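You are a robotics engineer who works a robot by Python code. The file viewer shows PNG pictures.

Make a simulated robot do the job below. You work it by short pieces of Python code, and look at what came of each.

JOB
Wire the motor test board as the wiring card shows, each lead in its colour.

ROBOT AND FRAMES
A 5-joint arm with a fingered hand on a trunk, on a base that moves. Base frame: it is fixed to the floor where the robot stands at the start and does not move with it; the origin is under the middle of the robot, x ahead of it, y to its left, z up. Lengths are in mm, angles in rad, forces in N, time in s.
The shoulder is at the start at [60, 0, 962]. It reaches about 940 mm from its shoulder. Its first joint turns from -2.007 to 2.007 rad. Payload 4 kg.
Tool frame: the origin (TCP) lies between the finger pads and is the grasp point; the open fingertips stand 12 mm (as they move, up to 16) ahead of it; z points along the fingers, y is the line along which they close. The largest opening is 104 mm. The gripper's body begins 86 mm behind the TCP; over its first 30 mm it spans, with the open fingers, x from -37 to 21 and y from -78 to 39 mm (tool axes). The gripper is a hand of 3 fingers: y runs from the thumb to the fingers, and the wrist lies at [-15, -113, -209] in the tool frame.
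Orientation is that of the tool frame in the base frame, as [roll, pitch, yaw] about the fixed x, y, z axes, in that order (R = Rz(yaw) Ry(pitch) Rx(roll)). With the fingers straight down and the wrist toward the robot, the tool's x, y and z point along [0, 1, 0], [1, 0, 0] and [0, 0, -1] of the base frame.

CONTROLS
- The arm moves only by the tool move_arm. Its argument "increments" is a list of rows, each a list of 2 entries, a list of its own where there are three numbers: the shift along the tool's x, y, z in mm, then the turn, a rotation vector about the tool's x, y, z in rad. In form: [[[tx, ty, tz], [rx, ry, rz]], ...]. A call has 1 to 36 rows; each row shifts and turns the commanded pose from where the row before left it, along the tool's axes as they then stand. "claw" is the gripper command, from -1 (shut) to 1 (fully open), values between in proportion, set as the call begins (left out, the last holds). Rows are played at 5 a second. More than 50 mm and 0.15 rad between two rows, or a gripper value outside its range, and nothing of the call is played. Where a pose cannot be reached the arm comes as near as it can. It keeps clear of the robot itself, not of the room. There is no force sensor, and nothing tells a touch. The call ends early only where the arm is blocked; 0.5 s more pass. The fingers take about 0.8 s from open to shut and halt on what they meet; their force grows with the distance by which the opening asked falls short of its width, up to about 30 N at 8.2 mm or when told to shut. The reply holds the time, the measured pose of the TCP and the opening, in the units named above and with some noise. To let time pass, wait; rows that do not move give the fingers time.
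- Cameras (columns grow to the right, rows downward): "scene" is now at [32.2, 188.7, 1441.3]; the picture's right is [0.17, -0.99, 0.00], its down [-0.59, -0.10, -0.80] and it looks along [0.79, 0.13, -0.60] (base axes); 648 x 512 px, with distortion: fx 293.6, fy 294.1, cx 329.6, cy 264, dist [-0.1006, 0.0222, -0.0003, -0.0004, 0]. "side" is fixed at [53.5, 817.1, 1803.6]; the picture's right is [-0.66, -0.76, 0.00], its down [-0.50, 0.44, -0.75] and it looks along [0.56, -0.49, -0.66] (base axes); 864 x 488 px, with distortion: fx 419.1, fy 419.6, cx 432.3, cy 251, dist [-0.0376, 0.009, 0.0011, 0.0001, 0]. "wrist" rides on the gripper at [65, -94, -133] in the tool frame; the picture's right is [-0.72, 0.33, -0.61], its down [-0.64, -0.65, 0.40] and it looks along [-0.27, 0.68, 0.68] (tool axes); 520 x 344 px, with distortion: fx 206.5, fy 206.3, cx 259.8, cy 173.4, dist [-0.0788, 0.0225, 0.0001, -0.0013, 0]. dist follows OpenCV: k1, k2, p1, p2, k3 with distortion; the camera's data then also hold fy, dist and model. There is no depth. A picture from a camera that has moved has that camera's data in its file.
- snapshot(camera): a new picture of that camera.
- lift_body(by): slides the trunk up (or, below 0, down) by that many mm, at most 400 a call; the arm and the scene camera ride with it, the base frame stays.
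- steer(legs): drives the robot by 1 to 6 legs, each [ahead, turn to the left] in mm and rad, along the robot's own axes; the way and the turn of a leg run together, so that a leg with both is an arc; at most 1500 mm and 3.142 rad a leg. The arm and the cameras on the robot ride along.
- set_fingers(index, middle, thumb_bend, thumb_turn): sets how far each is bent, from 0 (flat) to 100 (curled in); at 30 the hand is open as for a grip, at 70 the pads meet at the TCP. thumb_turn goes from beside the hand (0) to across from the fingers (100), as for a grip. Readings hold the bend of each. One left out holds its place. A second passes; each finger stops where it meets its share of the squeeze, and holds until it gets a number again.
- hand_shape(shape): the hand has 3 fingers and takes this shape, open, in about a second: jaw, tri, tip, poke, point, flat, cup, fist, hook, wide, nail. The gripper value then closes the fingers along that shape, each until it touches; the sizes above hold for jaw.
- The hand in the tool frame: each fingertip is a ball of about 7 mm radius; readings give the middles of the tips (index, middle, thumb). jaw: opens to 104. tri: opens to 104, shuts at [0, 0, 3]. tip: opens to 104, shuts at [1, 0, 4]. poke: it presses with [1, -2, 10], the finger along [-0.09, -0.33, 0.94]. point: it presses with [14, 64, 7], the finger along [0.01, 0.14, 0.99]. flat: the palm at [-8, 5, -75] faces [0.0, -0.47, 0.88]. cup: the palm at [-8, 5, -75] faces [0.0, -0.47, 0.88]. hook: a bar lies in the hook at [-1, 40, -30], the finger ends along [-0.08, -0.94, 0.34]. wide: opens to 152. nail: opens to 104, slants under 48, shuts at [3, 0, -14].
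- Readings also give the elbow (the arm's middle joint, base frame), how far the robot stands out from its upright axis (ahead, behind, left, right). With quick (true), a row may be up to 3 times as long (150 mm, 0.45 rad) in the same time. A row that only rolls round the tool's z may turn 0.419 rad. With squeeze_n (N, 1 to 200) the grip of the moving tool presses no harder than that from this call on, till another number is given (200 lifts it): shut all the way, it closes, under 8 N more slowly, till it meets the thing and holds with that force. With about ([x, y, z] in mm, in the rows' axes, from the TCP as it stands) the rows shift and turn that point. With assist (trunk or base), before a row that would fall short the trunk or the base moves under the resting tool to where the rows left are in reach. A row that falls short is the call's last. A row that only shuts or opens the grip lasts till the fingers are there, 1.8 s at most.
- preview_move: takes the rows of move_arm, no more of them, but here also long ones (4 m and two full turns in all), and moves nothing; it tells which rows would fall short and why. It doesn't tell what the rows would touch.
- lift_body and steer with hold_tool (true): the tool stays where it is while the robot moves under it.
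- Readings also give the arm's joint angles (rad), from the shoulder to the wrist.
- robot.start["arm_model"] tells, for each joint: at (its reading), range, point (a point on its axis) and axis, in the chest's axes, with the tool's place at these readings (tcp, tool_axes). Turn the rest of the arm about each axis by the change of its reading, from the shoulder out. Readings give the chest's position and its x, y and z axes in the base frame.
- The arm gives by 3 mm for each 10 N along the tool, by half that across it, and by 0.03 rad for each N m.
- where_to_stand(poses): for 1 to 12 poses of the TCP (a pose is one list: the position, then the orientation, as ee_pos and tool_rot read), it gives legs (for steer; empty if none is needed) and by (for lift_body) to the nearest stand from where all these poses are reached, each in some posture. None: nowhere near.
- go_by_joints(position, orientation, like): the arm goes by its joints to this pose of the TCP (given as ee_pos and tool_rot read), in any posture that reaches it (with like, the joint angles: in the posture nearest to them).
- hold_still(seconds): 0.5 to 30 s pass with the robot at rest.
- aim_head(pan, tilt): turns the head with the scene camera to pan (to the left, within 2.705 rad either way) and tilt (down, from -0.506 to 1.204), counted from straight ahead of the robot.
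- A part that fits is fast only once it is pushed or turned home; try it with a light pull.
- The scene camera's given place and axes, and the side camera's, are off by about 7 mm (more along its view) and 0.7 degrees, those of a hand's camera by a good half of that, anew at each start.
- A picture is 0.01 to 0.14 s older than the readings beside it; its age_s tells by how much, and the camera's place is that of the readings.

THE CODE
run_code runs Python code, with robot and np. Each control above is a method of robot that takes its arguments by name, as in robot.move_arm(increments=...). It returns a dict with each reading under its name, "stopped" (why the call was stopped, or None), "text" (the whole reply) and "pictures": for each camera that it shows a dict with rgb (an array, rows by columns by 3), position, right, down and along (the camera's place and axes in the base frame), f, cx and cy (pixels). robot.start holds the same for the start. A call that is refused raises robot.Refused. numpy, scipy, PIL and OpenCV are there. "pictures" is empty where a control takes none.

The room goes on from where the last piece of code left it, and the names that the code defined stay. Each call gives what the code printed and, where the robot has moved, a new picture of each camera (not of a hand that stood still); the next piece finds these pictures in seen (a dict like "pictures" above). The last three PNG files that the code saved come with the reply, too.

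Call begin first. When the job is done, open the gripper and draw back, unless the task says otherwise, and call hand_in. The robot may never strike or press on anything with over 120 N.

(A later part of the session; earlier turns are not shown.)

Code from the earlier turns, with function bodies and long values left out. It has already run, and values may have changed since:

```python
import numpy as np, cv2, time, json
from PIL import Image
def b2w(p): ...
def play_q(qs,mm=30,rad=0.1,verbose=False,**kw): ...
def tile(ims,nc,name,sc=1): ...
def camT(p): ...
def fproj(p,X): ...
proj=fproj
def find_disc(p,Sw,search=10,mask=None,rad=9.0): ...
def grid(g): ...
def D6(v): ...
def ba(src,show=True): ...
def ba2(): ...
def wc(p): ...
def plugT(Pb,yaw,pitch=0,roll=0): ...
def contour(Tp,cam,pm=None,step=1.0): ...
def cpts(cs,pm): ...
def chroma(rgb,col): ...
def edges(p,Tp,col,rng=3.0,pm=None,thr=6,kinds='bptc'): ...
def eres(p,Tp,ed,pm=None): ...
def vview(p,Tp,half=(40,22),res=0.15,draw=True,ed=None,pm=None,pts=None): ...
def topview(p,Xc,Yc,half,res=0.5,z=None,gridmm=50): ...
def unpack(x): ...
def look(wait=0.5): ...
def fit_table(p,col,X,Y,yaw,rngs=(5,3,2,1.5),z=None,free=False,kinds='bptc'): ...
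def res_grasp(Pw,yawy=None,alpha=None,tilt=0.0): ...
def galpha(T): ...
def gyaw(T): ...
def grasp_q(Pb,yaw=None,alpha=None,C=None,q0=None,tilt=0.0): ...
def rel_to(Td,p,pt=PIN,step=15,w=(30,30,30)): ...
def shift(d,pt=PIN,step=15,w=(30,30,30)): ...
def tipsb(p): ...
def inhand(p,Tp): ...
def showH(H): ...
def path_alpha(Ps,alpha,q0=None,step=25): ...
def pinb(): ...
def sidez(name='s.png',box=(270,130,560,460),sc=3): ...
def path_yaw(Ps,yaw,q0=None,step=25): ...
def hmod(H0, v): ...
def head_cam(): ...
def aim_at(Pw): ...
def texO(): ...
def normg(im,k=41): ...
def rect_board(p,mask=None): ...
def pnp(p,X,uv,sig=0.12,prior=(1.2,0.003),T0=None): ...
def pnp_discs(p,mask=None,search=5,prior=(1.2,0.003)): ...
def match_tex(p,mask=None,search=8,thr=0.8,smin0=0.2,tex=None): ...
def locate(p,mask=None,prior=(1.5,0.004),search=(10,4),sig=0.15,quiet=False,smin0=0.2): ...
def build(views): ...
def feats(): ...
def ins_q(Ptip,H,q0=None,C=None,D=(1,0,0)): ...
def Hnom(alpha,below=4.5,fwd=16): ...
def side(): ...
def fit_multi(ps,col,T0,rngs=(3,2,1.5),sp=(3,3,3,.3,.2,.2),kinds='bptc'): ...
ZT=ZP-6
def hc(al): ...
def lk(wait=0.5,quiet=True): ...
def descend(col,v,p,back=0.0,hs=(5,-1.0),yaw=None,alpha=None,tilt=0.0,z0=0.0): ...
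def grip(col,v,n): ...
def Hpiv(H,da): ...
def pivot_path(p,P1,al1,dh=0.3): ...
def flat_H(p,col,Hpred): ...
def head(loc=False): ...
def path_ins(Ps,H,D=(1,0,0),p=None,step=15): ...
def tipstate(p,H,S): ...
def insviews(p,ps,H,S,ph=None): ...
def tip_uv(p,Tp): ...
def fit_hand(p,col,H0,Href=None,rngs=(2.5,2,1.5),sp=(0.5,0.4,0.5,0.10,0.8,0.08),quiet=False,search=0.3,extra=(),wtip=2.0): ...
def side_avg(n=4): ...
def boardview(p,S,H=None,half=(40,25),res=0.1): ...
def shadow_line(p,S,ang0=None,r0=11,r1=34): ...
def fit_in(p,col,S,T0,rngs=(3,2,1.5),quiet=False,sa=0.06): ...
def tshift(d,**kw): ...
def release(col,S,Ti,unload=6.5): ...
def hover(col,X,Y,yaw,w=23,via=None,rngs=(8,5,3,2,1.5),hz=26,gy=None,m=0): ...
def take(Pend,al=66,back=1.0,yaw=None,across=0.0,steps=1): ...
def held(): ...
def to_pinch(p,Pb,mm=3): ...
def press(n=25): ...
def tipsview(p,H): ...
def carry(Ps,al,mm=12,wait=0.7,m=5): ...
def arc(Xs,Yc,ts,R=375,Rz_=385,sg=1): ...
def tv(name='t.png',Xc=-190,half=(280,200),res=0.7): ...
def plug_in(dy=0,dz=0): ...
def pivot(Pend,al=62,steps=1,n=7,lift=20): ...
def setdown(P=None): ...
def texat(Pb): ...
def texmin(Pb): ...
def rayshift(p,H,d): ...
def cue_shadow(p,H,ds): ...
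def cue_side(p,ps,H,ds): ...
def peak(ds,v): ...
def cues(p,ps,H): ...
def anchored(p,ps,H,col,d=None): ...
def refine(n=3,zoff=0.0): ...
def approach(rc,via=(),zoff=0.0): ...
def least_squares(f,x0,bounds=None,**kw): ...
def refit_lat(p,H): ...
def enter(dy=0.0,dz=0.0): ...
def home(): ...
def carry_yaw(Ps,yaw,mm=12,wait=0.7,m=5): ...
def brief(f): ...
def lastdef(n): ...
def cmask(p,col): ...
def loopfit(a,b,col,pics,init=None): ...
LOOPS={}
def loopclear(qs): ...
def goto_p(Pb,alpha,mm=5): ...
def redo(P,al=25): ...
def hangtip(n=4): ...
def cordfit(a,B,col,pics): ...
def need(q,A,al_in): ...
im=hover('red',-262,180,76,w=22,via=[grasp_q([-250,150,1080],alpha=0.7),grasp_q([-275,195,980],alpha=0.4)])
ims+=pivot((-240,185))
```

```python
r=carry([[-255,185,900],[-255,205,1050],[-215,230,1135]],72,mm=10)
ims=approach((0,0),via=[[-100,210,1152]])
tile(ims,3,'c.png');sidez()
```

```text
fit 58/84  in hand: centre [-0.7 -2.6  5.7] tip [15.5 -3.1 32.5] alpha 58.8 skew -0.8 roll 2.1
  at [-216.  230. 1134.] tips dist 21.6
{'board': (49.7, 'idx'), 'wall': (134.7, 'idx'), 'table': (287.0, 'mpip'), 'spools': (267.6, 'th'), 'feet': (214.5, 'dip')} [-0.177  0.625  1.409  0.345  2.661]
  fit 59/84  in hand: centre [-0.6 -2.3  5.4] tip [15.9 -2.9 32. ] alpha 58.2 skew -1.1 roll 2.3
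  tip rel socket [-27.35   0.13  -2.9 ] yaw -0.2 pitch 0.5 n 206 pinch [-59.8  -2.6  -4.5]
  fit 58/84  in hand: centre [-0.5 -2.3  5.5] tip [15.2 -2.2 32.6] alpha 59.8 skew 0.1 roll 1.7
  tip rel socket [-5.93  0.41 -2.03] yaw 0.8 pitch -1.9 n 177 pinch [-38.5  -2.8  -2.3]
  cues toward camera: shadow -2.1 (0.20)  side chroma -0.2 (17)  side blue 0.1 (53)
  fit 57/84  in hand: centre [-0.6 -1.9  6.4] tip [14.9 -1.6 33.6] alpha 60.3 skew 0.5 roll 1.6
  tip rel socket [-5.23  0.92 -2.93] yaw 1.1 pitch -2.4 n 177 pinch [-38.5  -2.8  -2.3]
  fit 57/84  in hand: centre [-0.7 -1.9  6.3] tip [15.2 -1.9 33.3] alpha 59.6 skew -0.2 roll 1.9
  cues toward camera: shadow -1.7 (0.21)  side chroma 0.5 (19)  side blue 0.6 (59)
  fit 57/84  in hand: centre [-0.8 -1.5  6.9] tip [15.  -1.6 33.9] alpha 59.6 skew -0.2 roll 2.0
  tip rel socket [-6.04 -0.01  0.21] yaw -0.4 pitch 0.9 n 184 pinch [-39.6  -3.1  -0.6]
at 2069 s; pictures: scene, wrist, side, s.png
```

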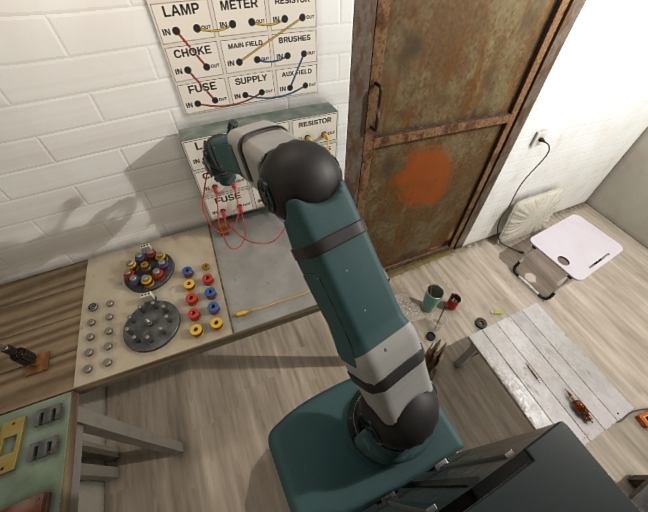

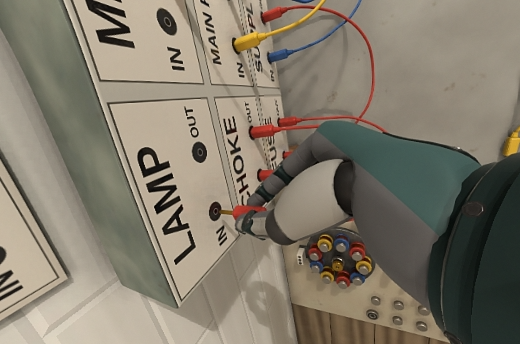

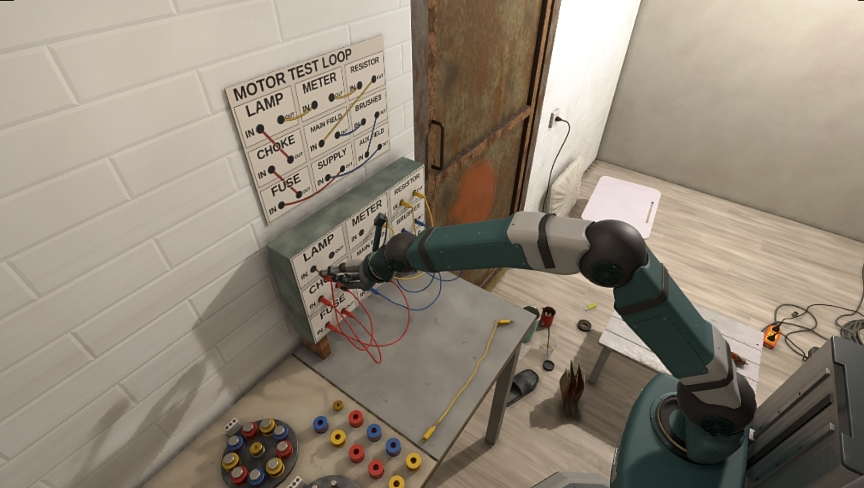

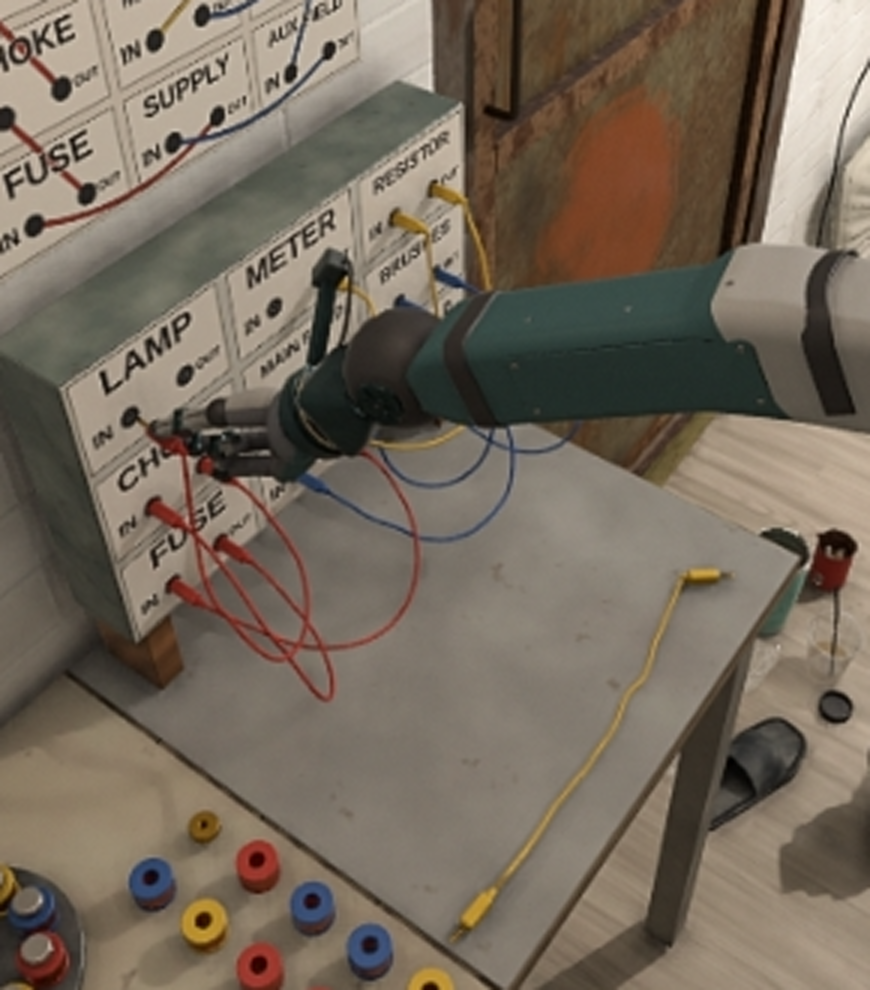

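```python
plug_in(); sidez()
```

```text
tip rel socket [-2.3   0.22 -0.28] yaw -0.1 pitch -0.2 n 177 pinch [-35.8  -3.   -0.5]
  tip rel socket [ 3.92 -0.53  0.05] yaw -0.2 pitch -0.2 n 166 pinch [-29.6  -3.7  -0.1]
  in socket: gap 12.9 yaw 0.5 pitch 0.2 roll 74 off [-0.  0.] inl 49 pinch [-29.6  -3.7  -0.1]
  in socket: gap 10.5 yaw 1.6 pitch 0.2 roll 75 off [-0.1 -0. ] inl 44 pinch [-26.7  -3.9  -0.3]
  in socket: gap 7.0 yaw 0.9 pitch -0.6 roll 76 off [-0. -0.] inl 37 pinch [-23.4  -3.9   0.3]
  lag 0.8 slip 0.3
  in socket: gap 7.4 yaw 1.0 pitch -1.2 roll 75 off [-0. -0.] inl 39 pinch [-23.4  -3.7   0.2]
  in socket: gap 7.6 yaw 1.3 pitch -1.6 roll 73 off [0. 0.] inl 55 pinch [-29.5   0.3  -0.4]
  in socket: gap 7.8 yaw 3.2 pitch -1.6 roll 73 off [-0.1 -0. ] inl 42 pinch [-29.3  -0.   -0.4]
  in socket: gap 6.3 yaw 2.4 pitch -1.4 roll 72 off [-0.1  0. ] inl 42 pinch [-27.1   0.5  -0.5]
  in socket: gap 5.0 yaw 1.5 pitch -1.4 roll 72 off [-0.  0.] inl 42 pinch [-25.6   0.5   0.4]
  in socket: gap 2.1 yaw 2.3 pitch -0.7 roll 73 off [-0.2 -0. ] inl 41 pinch [-23.    0.1   0.1]
  in socket: gap 0.1 yaw 1.7 pitch -0.8 roll 72 off [-0.1 -0. ] inl 41 pinch [-20.6   0.6  -0. ]
  lag 5.3 [[0.6, 9.6, 4.0], [-9.2, -2.1, -58.8], [0.2, -10.1, 1.6]]
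  in socket: gap 0.3 yaw -0.3 pitch -0.9 roll 73 off [-0.1  0.1] inl 61 pinch [-23.5   0.6   2.2]
HOME (0, 0)
at 2096 s; pictures: scene, wrist, side, a.png, b.png, s.png
```

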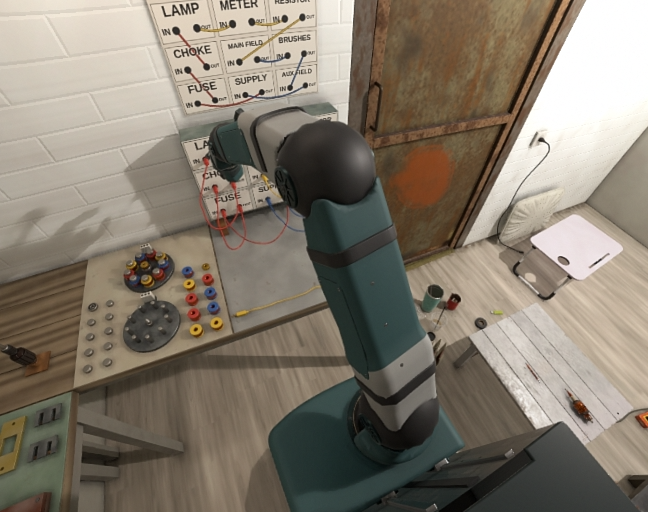

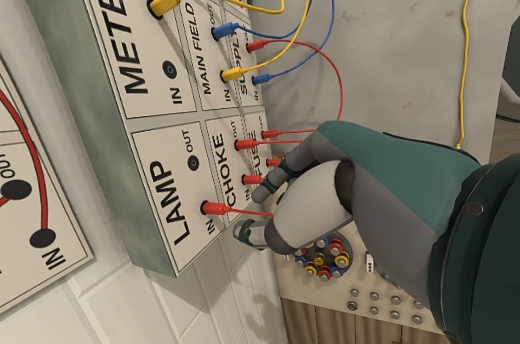

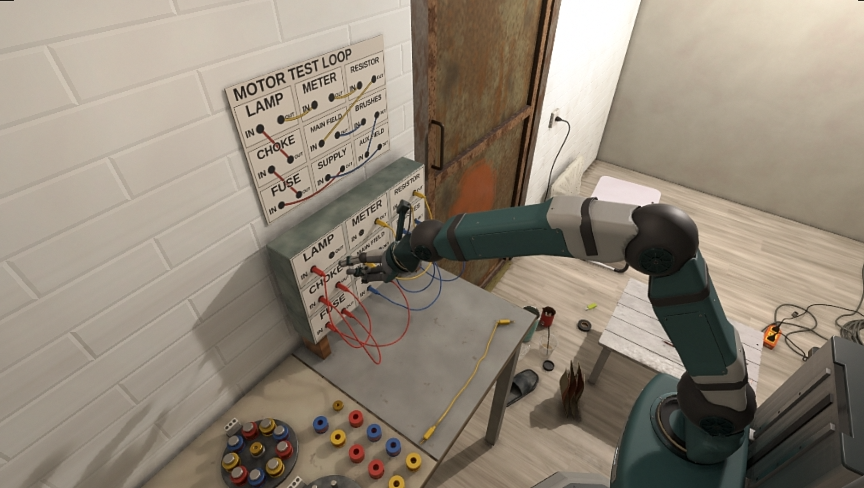

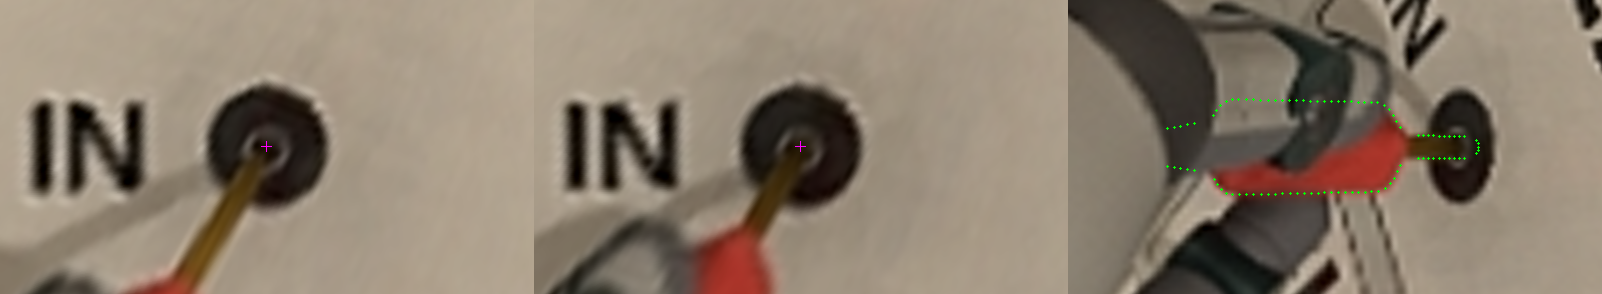

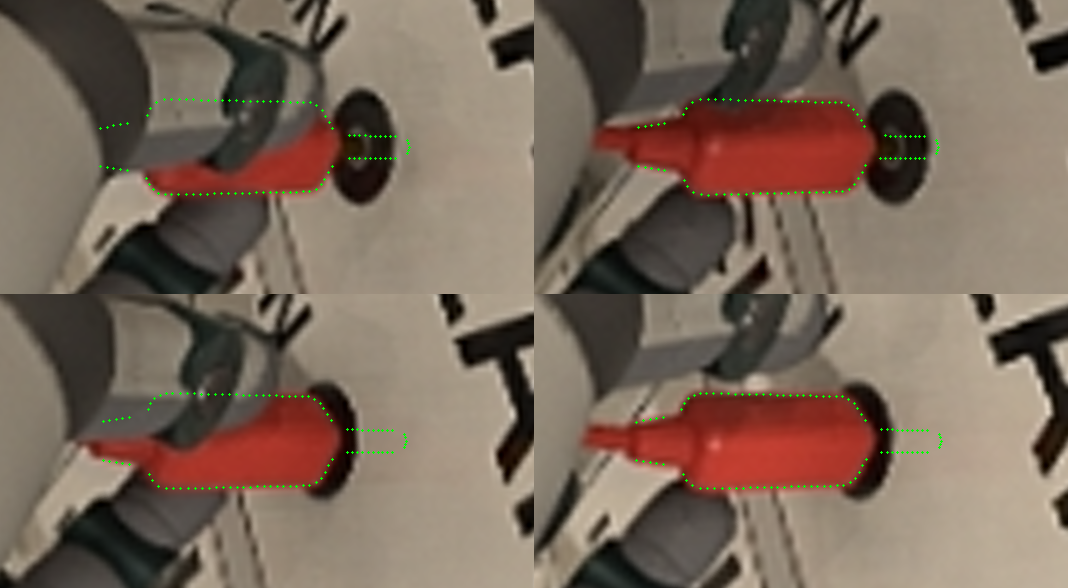

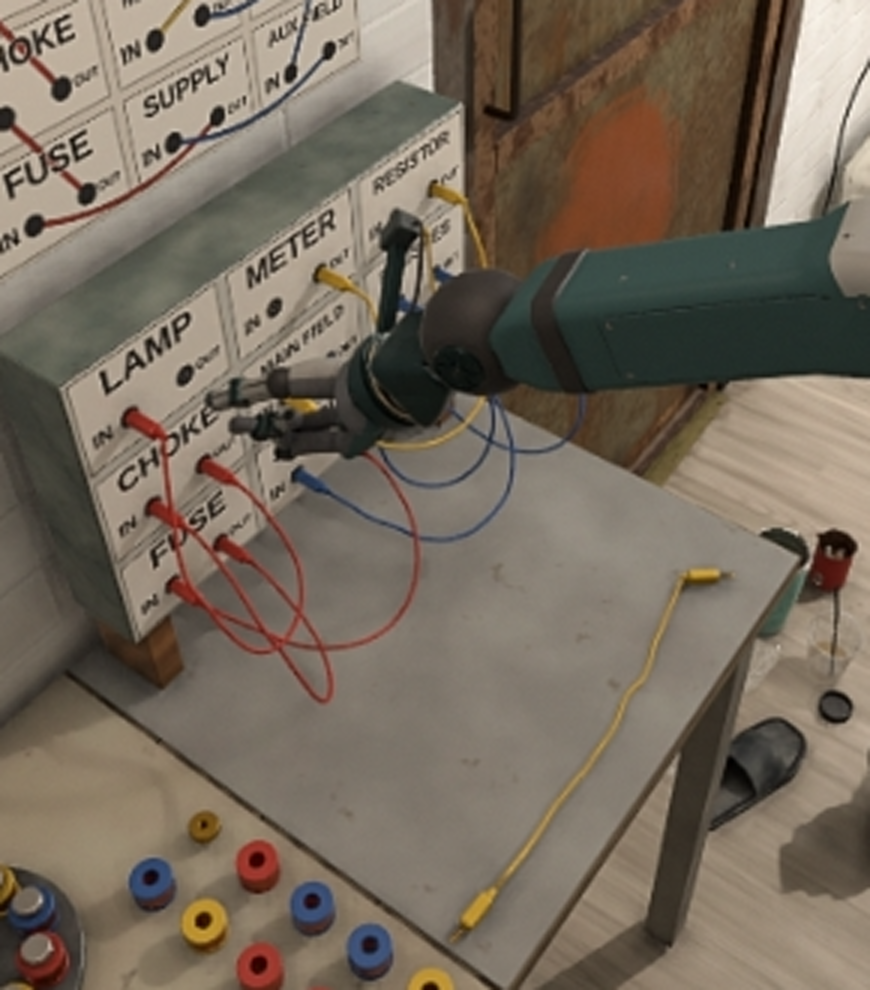

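```python
play_q(shift([-60,0,10]),mm=12)
im=hover('yellow',-348,224,88,w=21,via=[grasp_q([-270,190,1130],alpha=0.7),grasp_q([-335,215,990],alpha=0.4)])
ims=[im[:294,:534]]+take(None,back=0.5); ims+=pivot((-280,213)); tile(ims,3,'a.png')
```

```text
alpha 19 {'board': (144.2, 'idx'), 'wall': (229.2, 'idx'), 'table': (27.8, 'idx'), 'spools': (45.6, 'th'), 'feet': (301.2, 'dip')}
plug at [-347.3  224.5] yaw [87.7  0.   0. ] inl 68 / 108 med 0.12
plug at [-347.5  224.6] yaw [87.1  0.   0. ] inl 76 / 109 med 0.06
  n 45 pinch along 0.3 across -0.6 height 15.3 alpha 19.1 skew 0.4
plug at [-347.4  224.6] yaw [87.  0.  0.] inl 77 / 109 med 0.08
  n 45 pinch along -1.0 across -1.0 height 9.9 alpha 19.1 skew 0.4
  tips [1.0, 7.5, 3.9] [1.6, -15.0, 2.6]
plug at [-350.8  225.2] yaw [87.6  0.   0. ] inl 69 / 109 med 0.09
  in hand: centre [ 0.4 -3.   8. ] tip [29.9 -3.1 18.2] alpha 19.1 skew -0.2 roll 0.1
plug at [-280.1  215.6] yaw [57.1  0.   0. ] inl 57 / 84 med 0.04
  in hand: centre [ 0.4 -3.7  6. ] tip [14.9 -3.9 33.7] alpha 62.3 skew -0.3 roll -0.0
  n 23 height 7.4
  tips in plug frame: index [-15.7 -10.6   1.8] thumb [-17.4  11.7   2.9] dist 22.4 bend [67.0, 98.0, 66.0, 100.0]
  fit 56/83  in hand: centre [ 0.3 -3.7  5.9] tip [14.  -2.7 34. ] alpha 64.0 skew 1.8 roll 1.4
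  tips in plug frame: index [-16.  -12.5   1.5] thumb [-16.7  10.7   1.7] dist 23.2 bend [68.0, 100.0, 66.0, 100.0]
  fit 58/83  in hand: centre [ 0.2 -3.5  5.4] tip [15.  -3.1 33. ] alpha 61.6 skew 0.6 roll 2.2
  tips in plug frame: index [-14.7 -12.6   1.7] thumb [-17.2  11.    2. ] dist 23.7 bend [67.0, 98.0, 67.0, 100.0]
grip ok True
at 2123 s; pictures: scene, wrist, side, a.png
```

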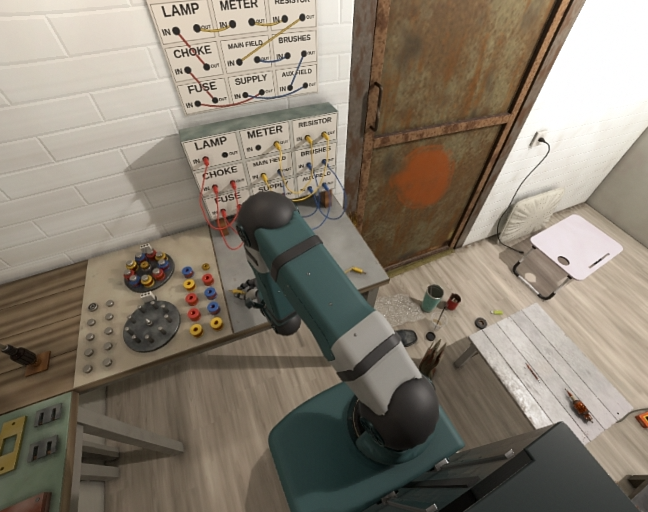

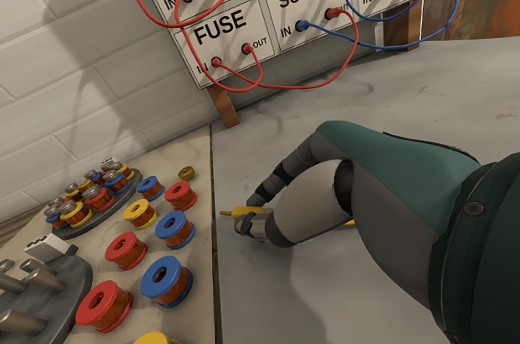

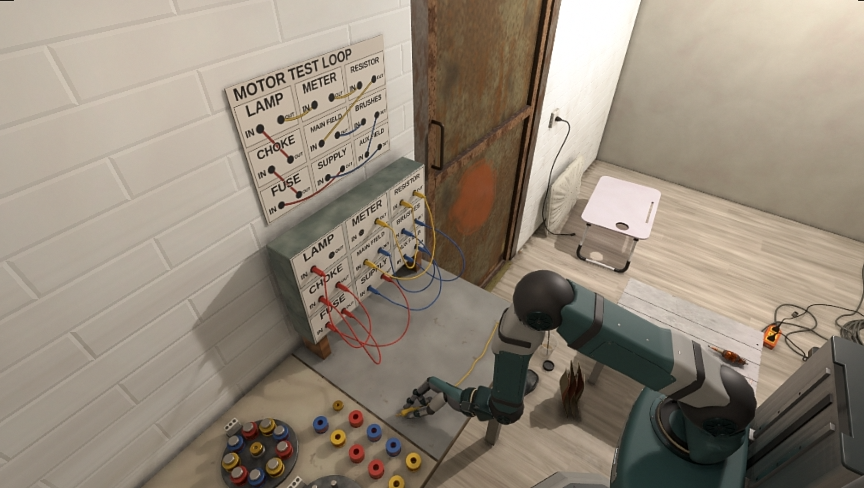

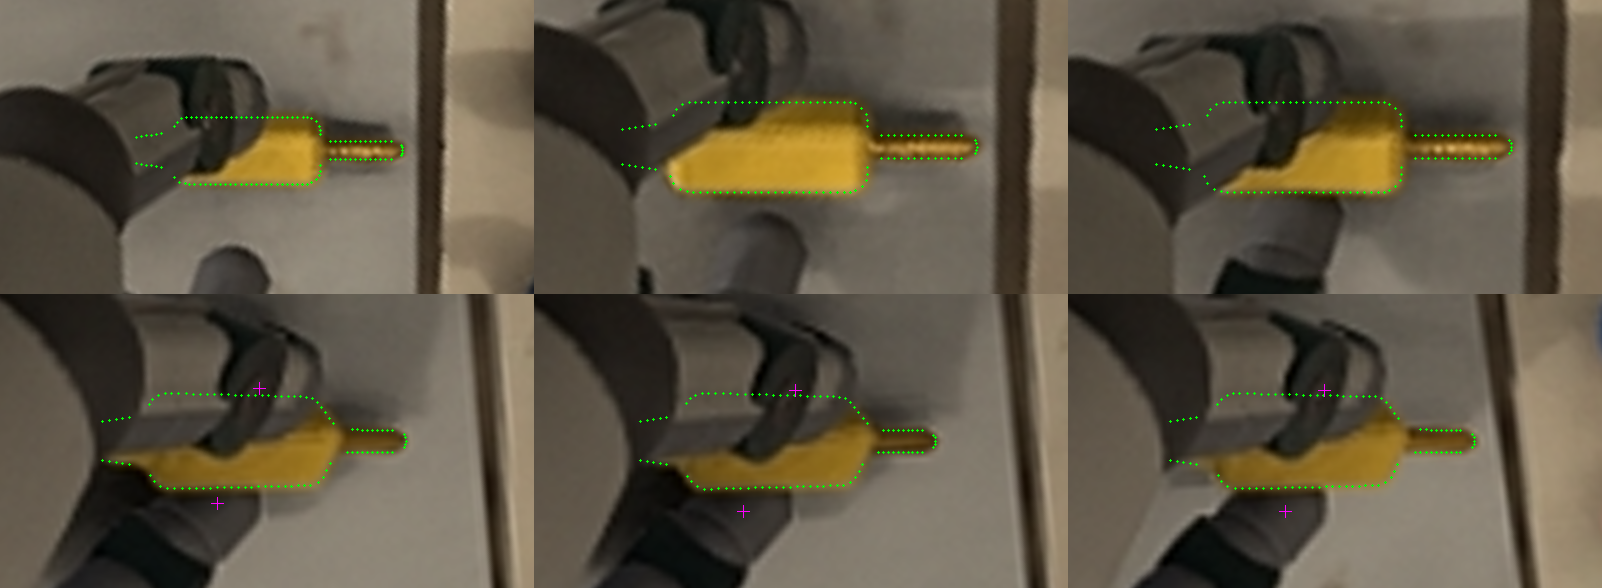

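```python
r=carry(arc((-272,-248),-165,[12,25,38],R=372),70)
r=carry(arc((-238,-222),-165,[50,62,75],R=364)+[[-215,-110,ZT+460]],86,wait=2)
ph=head();ps=side_avg(3)
for a,b,c in [((1,2),(0,5),'yellow'),((0,3),(0,4),'yellow'),((1,1),(0,0),'red'),((2,1),(1,0),'red'),((2,3),(2,0),'red'),((2,5),(2,2),'blue')]:
    LOOPS[(a,b)]=loopfit(a,b,c,[ph,ps])
im=cv2.resize(ps['rgb'][130:460,270:560],None,fx=3,fy=3,interpolation=cv2.INTER_CUBIC).copy()
for L in LOOPS.values():
    for u in proj(ps,b2w(L)): cv2.circle(im,(int((u[0]-270+.5)*3),int((u[1]-130+.5)*3)),1,(0,255,0),-1)
Image.fromarray(im.astype(np.uint8)).save('a.png')
print(LOOPS[((1,2),(0,5))][:26:2].round(0))
```

```text
fit 48/86  in hand: centre [ 0.1 -3.5  5.4] tip [17.1 -3.1 31.6] alpha 57.1 skew 0.7 roll 1.6
  at [-247.  129. 1062.] tips dist 23.7
  fit 61/85  in hand: centre [ 0.3 -3.5  5.4] tip [16.7 -3.6 32. ] alpha 58.3 skew -0.1 roll 2.3
  at [-216. -108. 1283.] tips dist 23.7
(1, 2) (0, 5) cost 18 minX [-128.  -75. 1015.] minZ [-119.  -33. 1011.]
(0, 3) (0, 4) cost 59 minX [-155.  -65. 1079.] minZ [-136.  -33. 1050.]
(1, 1) (0, 0) cost 40 minX [-162.  186. 1072.] minZ [-134.  166. 1000.]
(2, 1) (1, 0) cost 6 minX [-173.  194.  935.] minZ [-151.  163.  915.]
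(2, 3) (2, 0) cost 13 minX [-148.   73.  885.] minZ [-147.   84.  885.]
(2, 5) (2, 2) cost 13 minX [-148.  -92.  886.] minZ [-143.  -59.  885.]
[[ -42.   29. 1046.]
 [ -55.   28. 1043.]
 [ -67.   24. 1038.]
 [ -78.   19. 1032.]
 [ -88.   12. 1026.]
 [ -97.    3. 1020.]
 [-105.   -6. 1015.]
 [-111.  -17. 1012.]
 [-117.  -28. 1011.]
 [-121.  -39. 1011.]
 [-125.  -50. 1012.]
 [-127.  -61. 1013.]
 [-128.  -71. 1014.]]
at 2142 s; pictures: scene, wrist, side, a.png
```

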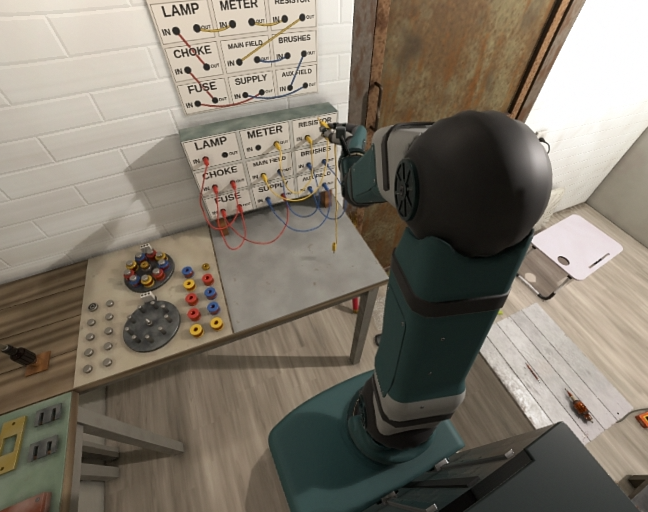

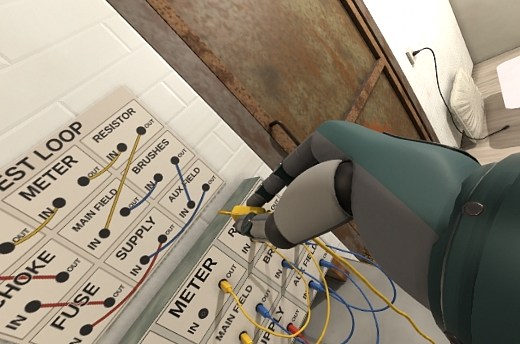

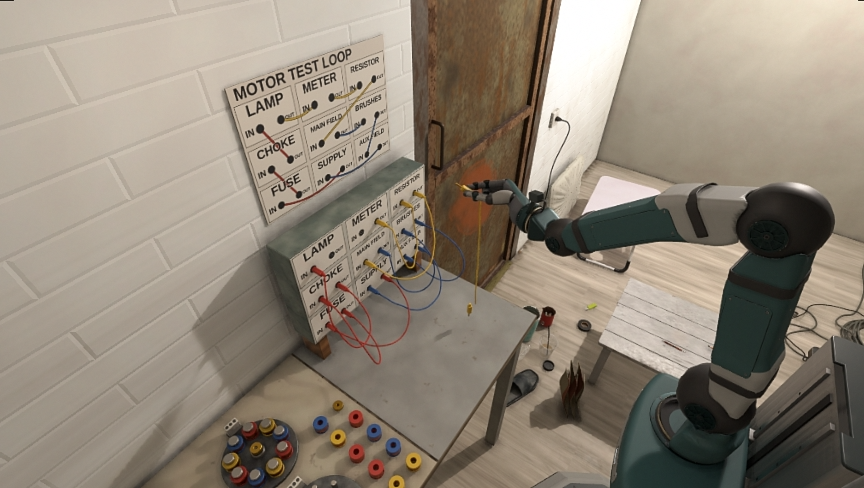

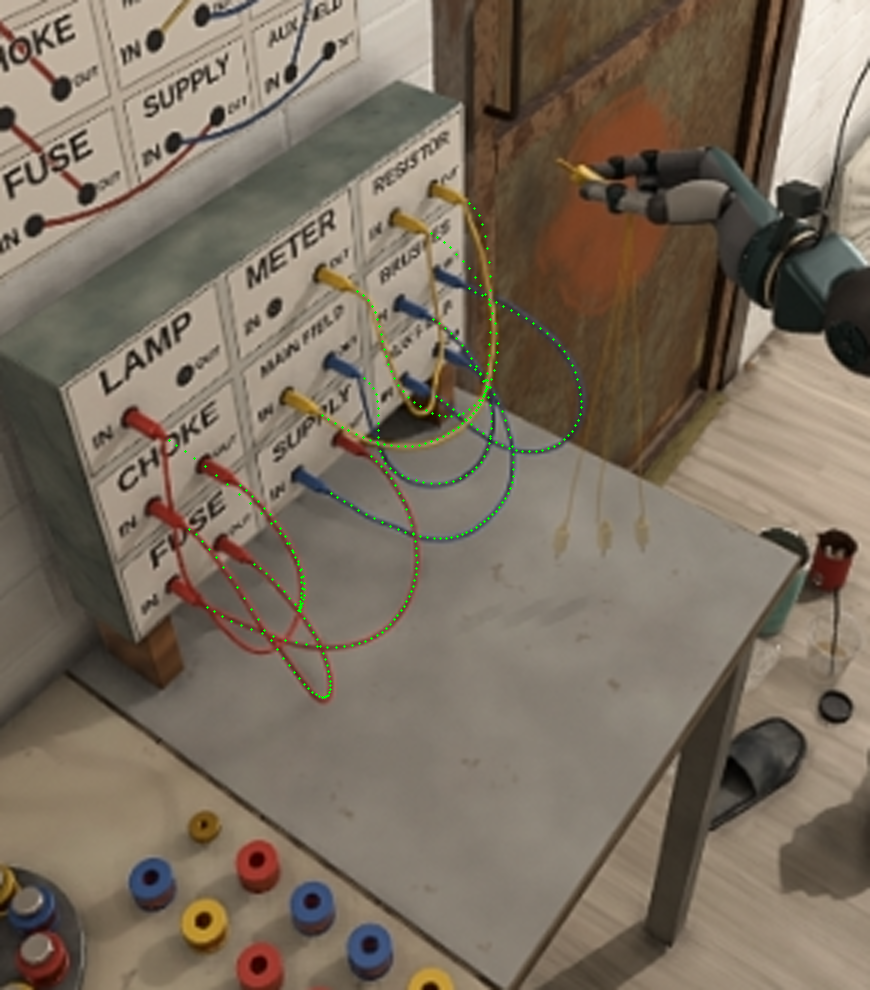

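```python
del LOOPS[((0,3),(0,4))]
r=carry([[-205,70,1280]],90,mm=7,wait=12)
r=carry([[-158,76,1276]],90,mm=3,wait=10)
o=hangtip(6);print(o.round(0),o.mean(0).round(0),pinb().round(0))
```

```text
fit 62/86  in hand: centre [ 0.4 -3.6  5.6] tip [17.6 -3.3 31.7] alpha 56.6 skew 0.5 roll 1.5
  at [-201.   70. 1282.] tips dist 23.8
  fit 62/87  in hand: centre [ 0.6 -3.5  5.3] tip [18.3 -3.7 31.1] alpha 55.5 skew -0.3 roll 3.4
  at [-156.   77. 1279.] tips dist 22.9
[[-180.   63.  882.]
 [-179.   62.  884.]
 [-180.   63.  882.]
 [-179.   63.  882.]
 [-178.   61.  880.]
 [-179.   62.  881.]] [-179.   62.  882.] [-156.   77. 1279.]
at 2182 s; pictures: scene, wrist, side
```

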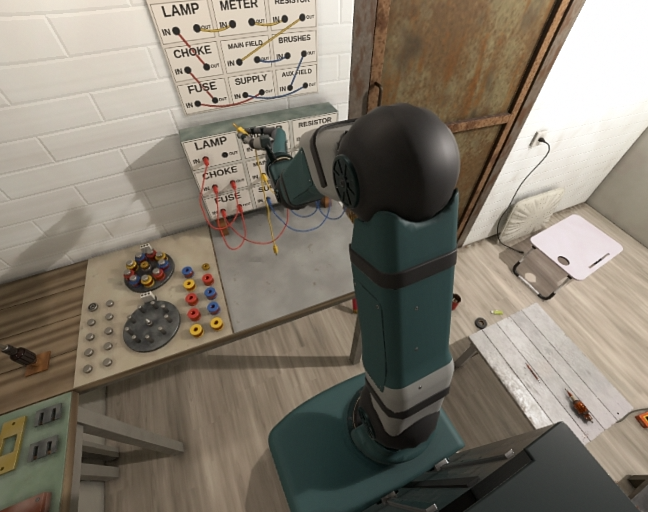

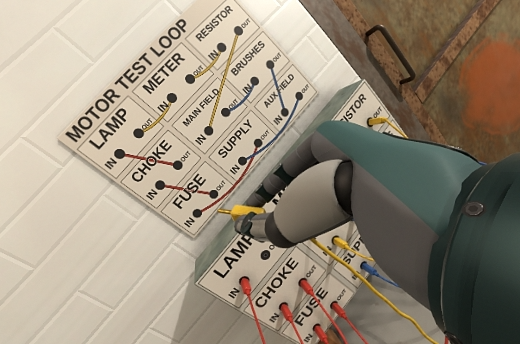

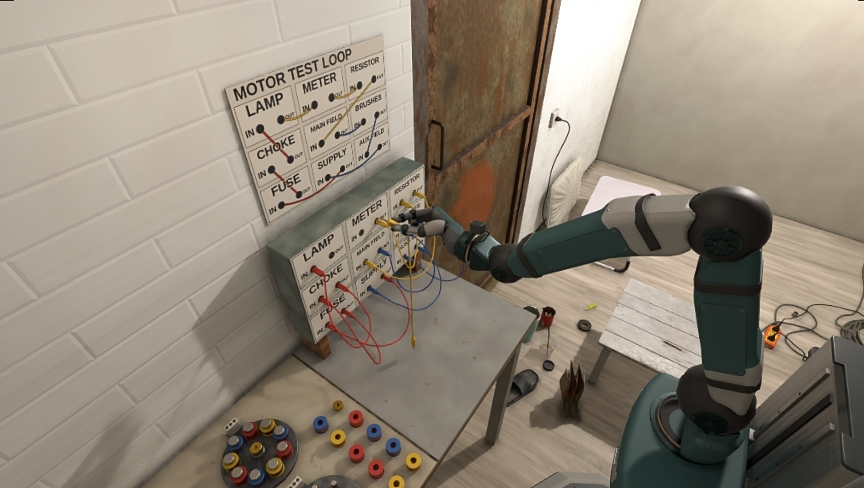

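```python
r=carry([[-156,73,1263],[-156,67,1246],[-155,40,1229],[-153,-5,1206],[-151,-42,1174]],84,mm=6)
tv('t0.png',Xc=-170,half=(150,100),res=0.35)
ims=approach((0,2),via=[[-110,20,1160],[-70,27,1149]])
tile(ims,3,'c.png'); tv('t.png',Xc=-170,half=(150,100),res=0.35);sidez()
```

```text
fit 29/91  in hand: centre [ 0.9 -3.6  5.4] tip [21.6 -4.4 28.9] alpha 48.7 skew -1.6 roll 2.6
  at [-150.  -39. 1173.] tips dist 22.9
{'board': (50.0, 'th'), 'wall': (135.0, 'th'), 'table': (294.4, 'mpip'), 'spools': (367.8, 'idx'), 'feet': (277.6, 'idx')} [0.059 0.622 1.325 0.572 2.171]
  fit 62/87  in hand: centre [ 0.4 -3.6  5.4] tip [18.2 -3.9 31.2] alpha 55.4 skew -0.5 roll 2.6
  tip rel socket [-25.75   2.33  -2.47] yaw 4.3 pitch -5.1 n 242 pinch [-58.3  -3.5  -1.4]
  fit 61/85  in hand: centre [ 0.4 -3.6  5.6] tip [17.5 -3.3 31.9] alpha 57.1 skew 0.6 roll 2.5
  tip rel socket [-7.29  1.09  0.45] yaw 0.7 pitch -1.8 n 222 pinch [-40.3  -2.6  -0.6]
  cues toward camera: shadow -1.7 (0.22)  side chroma -0.6 (19)  side blue -0.2 (44)
  fit 59/85  in hand: centre [ 0.3 -3.2  6.4] tip [17.2 -2.7 32.8] alpha 57.5 skew 0.8 roll 2.3
  tip rel socket [-6.66  1.38 -0.5 ] yaw 0.9 pitch -2.2 n 222 pinch [-40.3  -2.6  -0.6]
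  fit 61/87  in hand: centre [ 0.2 -3.2  6.3] tip [17.7 -3.4 32.2] alpha 56.0 skew -0.5 roll 2.5
  cues toward camera: shadow -0.9 (0.22)  side chroma -0.2 (19)  side blue 0.0 (50)
  fit 60/87  in hand: centre [ 0.  -2.8  6.8] tip [17.6 -3.1 32.7] alpha 55.8 skew -0.7 roll 2.3
  tip rel socket [-5.08  0.1  -0.05] yaw -0.5 pitch 1.9 n 215 pinch [-38.9  -3.2  -1.9]
at 2199 s; pictures: scene, wrist, side, t0.png, t.png, s.png
```

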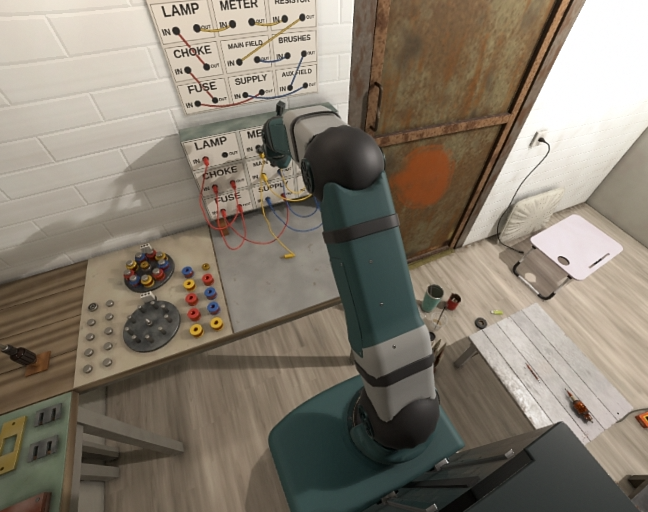

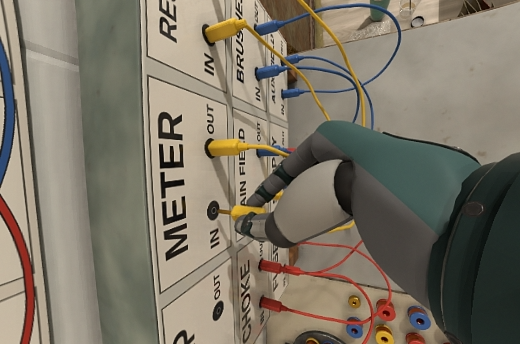

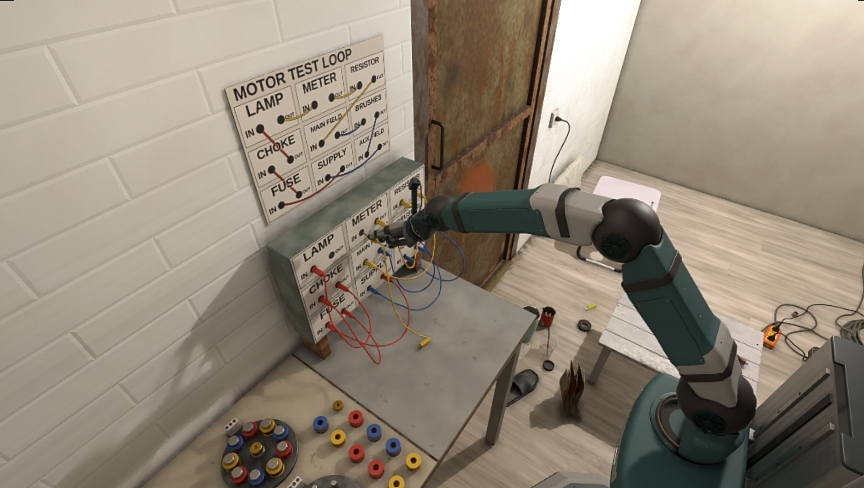

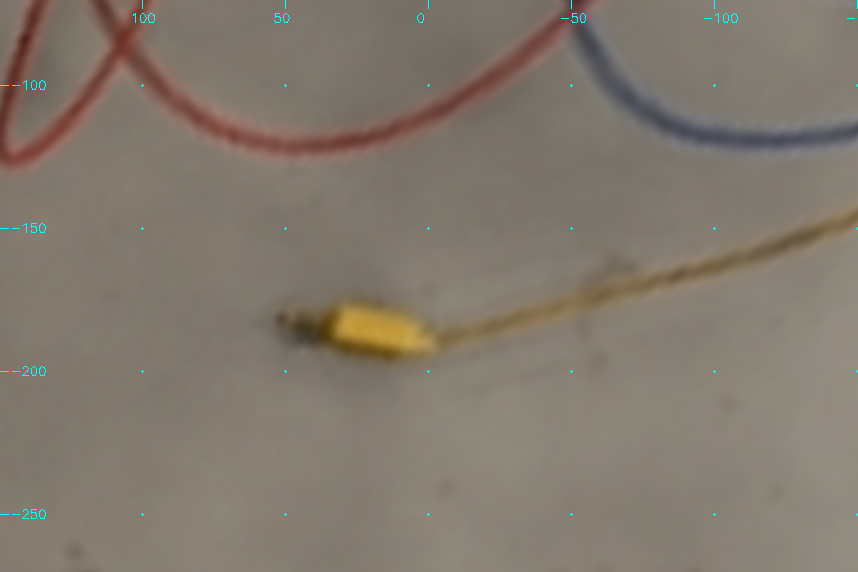

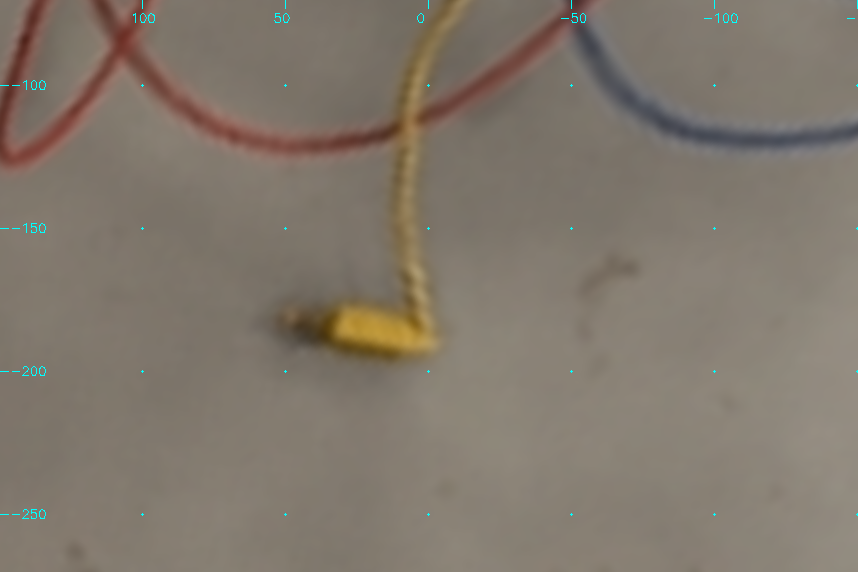

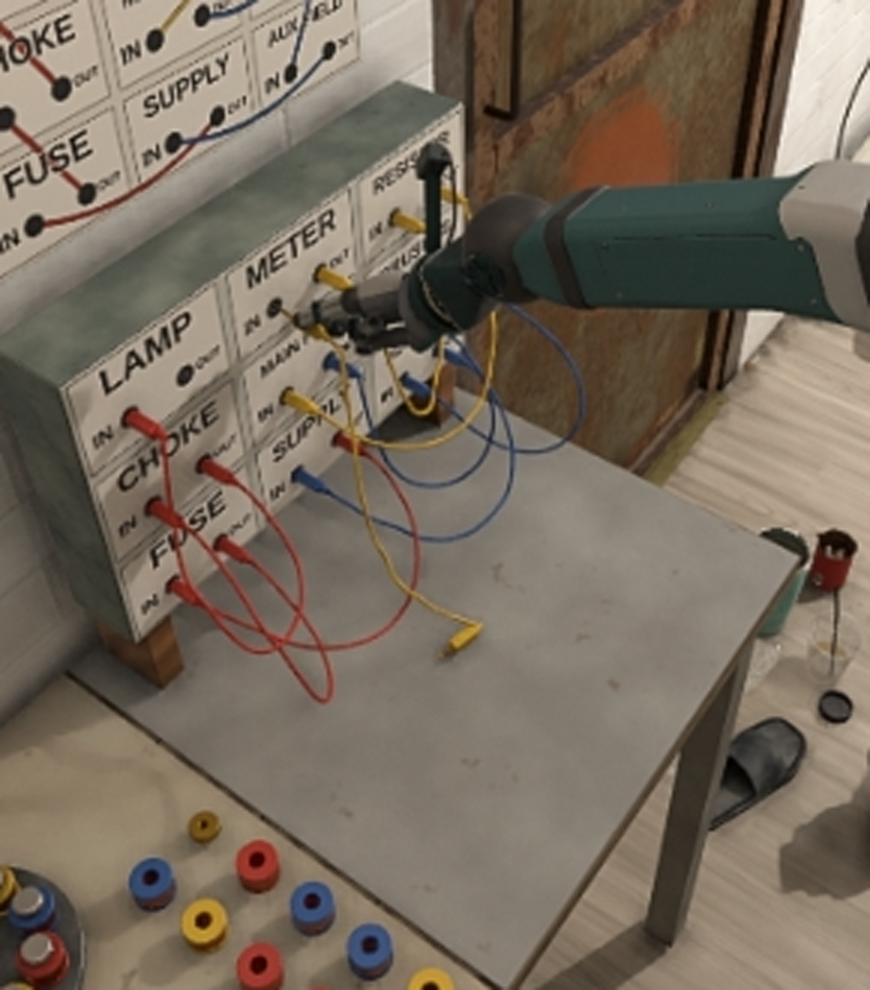

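```python
plug_in(); sidez()
```

```text
tip rel socket [-2.24 -0.5  -0.57] yaw 0.2 pitch 0.2 n 202 pinch [-36.   -4.2  -1.4]
  tip rel socket [ 4.22 -0.19  0.66] yaw 0.2 pitch 0.1 n 186 pinch [-29.5  -3.9  -0.1]
  in socket: gap 12.4 yaw 0.1 pitch 0.4 roll 57 off [0. 0.] inl 52 pinch [-29.5  -3.9  -0.1]
  in socket: gap 10.6 yaw 2.9 pitch 0.7 roll 57 off [-0.2 -0. ] inl 47 pinch [-27.1  -4.4  -0.6]
  in socket: gap 7.0 yaw 3.4 pitch 0.7 roll 57 off [-0.2 -0. ] inl 40 pinch [-23.4  -4.6  -0.6]
  lag 0.9 slip 0.6
  in socket: gap 7.2 yaw 1.4 pitch -0.2 roll 58 off [-0.1 -0. ] inl 41 pinch [-23.7  -4.7  -0.8]
  in socket: gap 7.4 yaw 1.3 pitch -0.2 roll 58 off [-0.1  0. ] inl 65 pinch [-28.7   0.7  -0.8]
  in socket: gap 7.4 yaw 2.5 pitch -0.6 roll 57 off [-0.1 -0. ] inl 46 pinch [-28.4   0.5  -1.2]
  in socket: gap 6.5 yaw 2.1 pitch -1.3 roll 57 off [-0.1  0. ] inl 45 pinch [-26.4   0.7  -1.3]
  in socket: gap 5.4 yaw 2.4 pitch -1.3 roll 57 off [-0.1 -0. ] inl 42 pinch [-25.3   0.3  -0.9]
  in socket: gap 1.9 yaw 2.5 pitch -1.2 roll 57 off [-0.2 -0. ] inl 43 pinch [-22.1   0.2  -0.4]
  in socket: gap 0.2 yaw 1.8 pitch -0.4 roll 57 off [-0.1  0. ] inl 44 pinch [-20.2   0.6  -0.8]
  lag 5.8 [[0.7, 10.0, 3.9], [-9.1, -2.7, -58.6], [0.1, -10.0, 2.7]]
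  in socket: gap 0.4 yaw 0.1 pitch -1.5 roll 58 off [-0.   0.1] inl 61 pinch [-23.4   1.1  -0.5]
HOME (0, 2)
at 2226 s; pictures: scene, wrist, side, a.png, b.png, s.png
```

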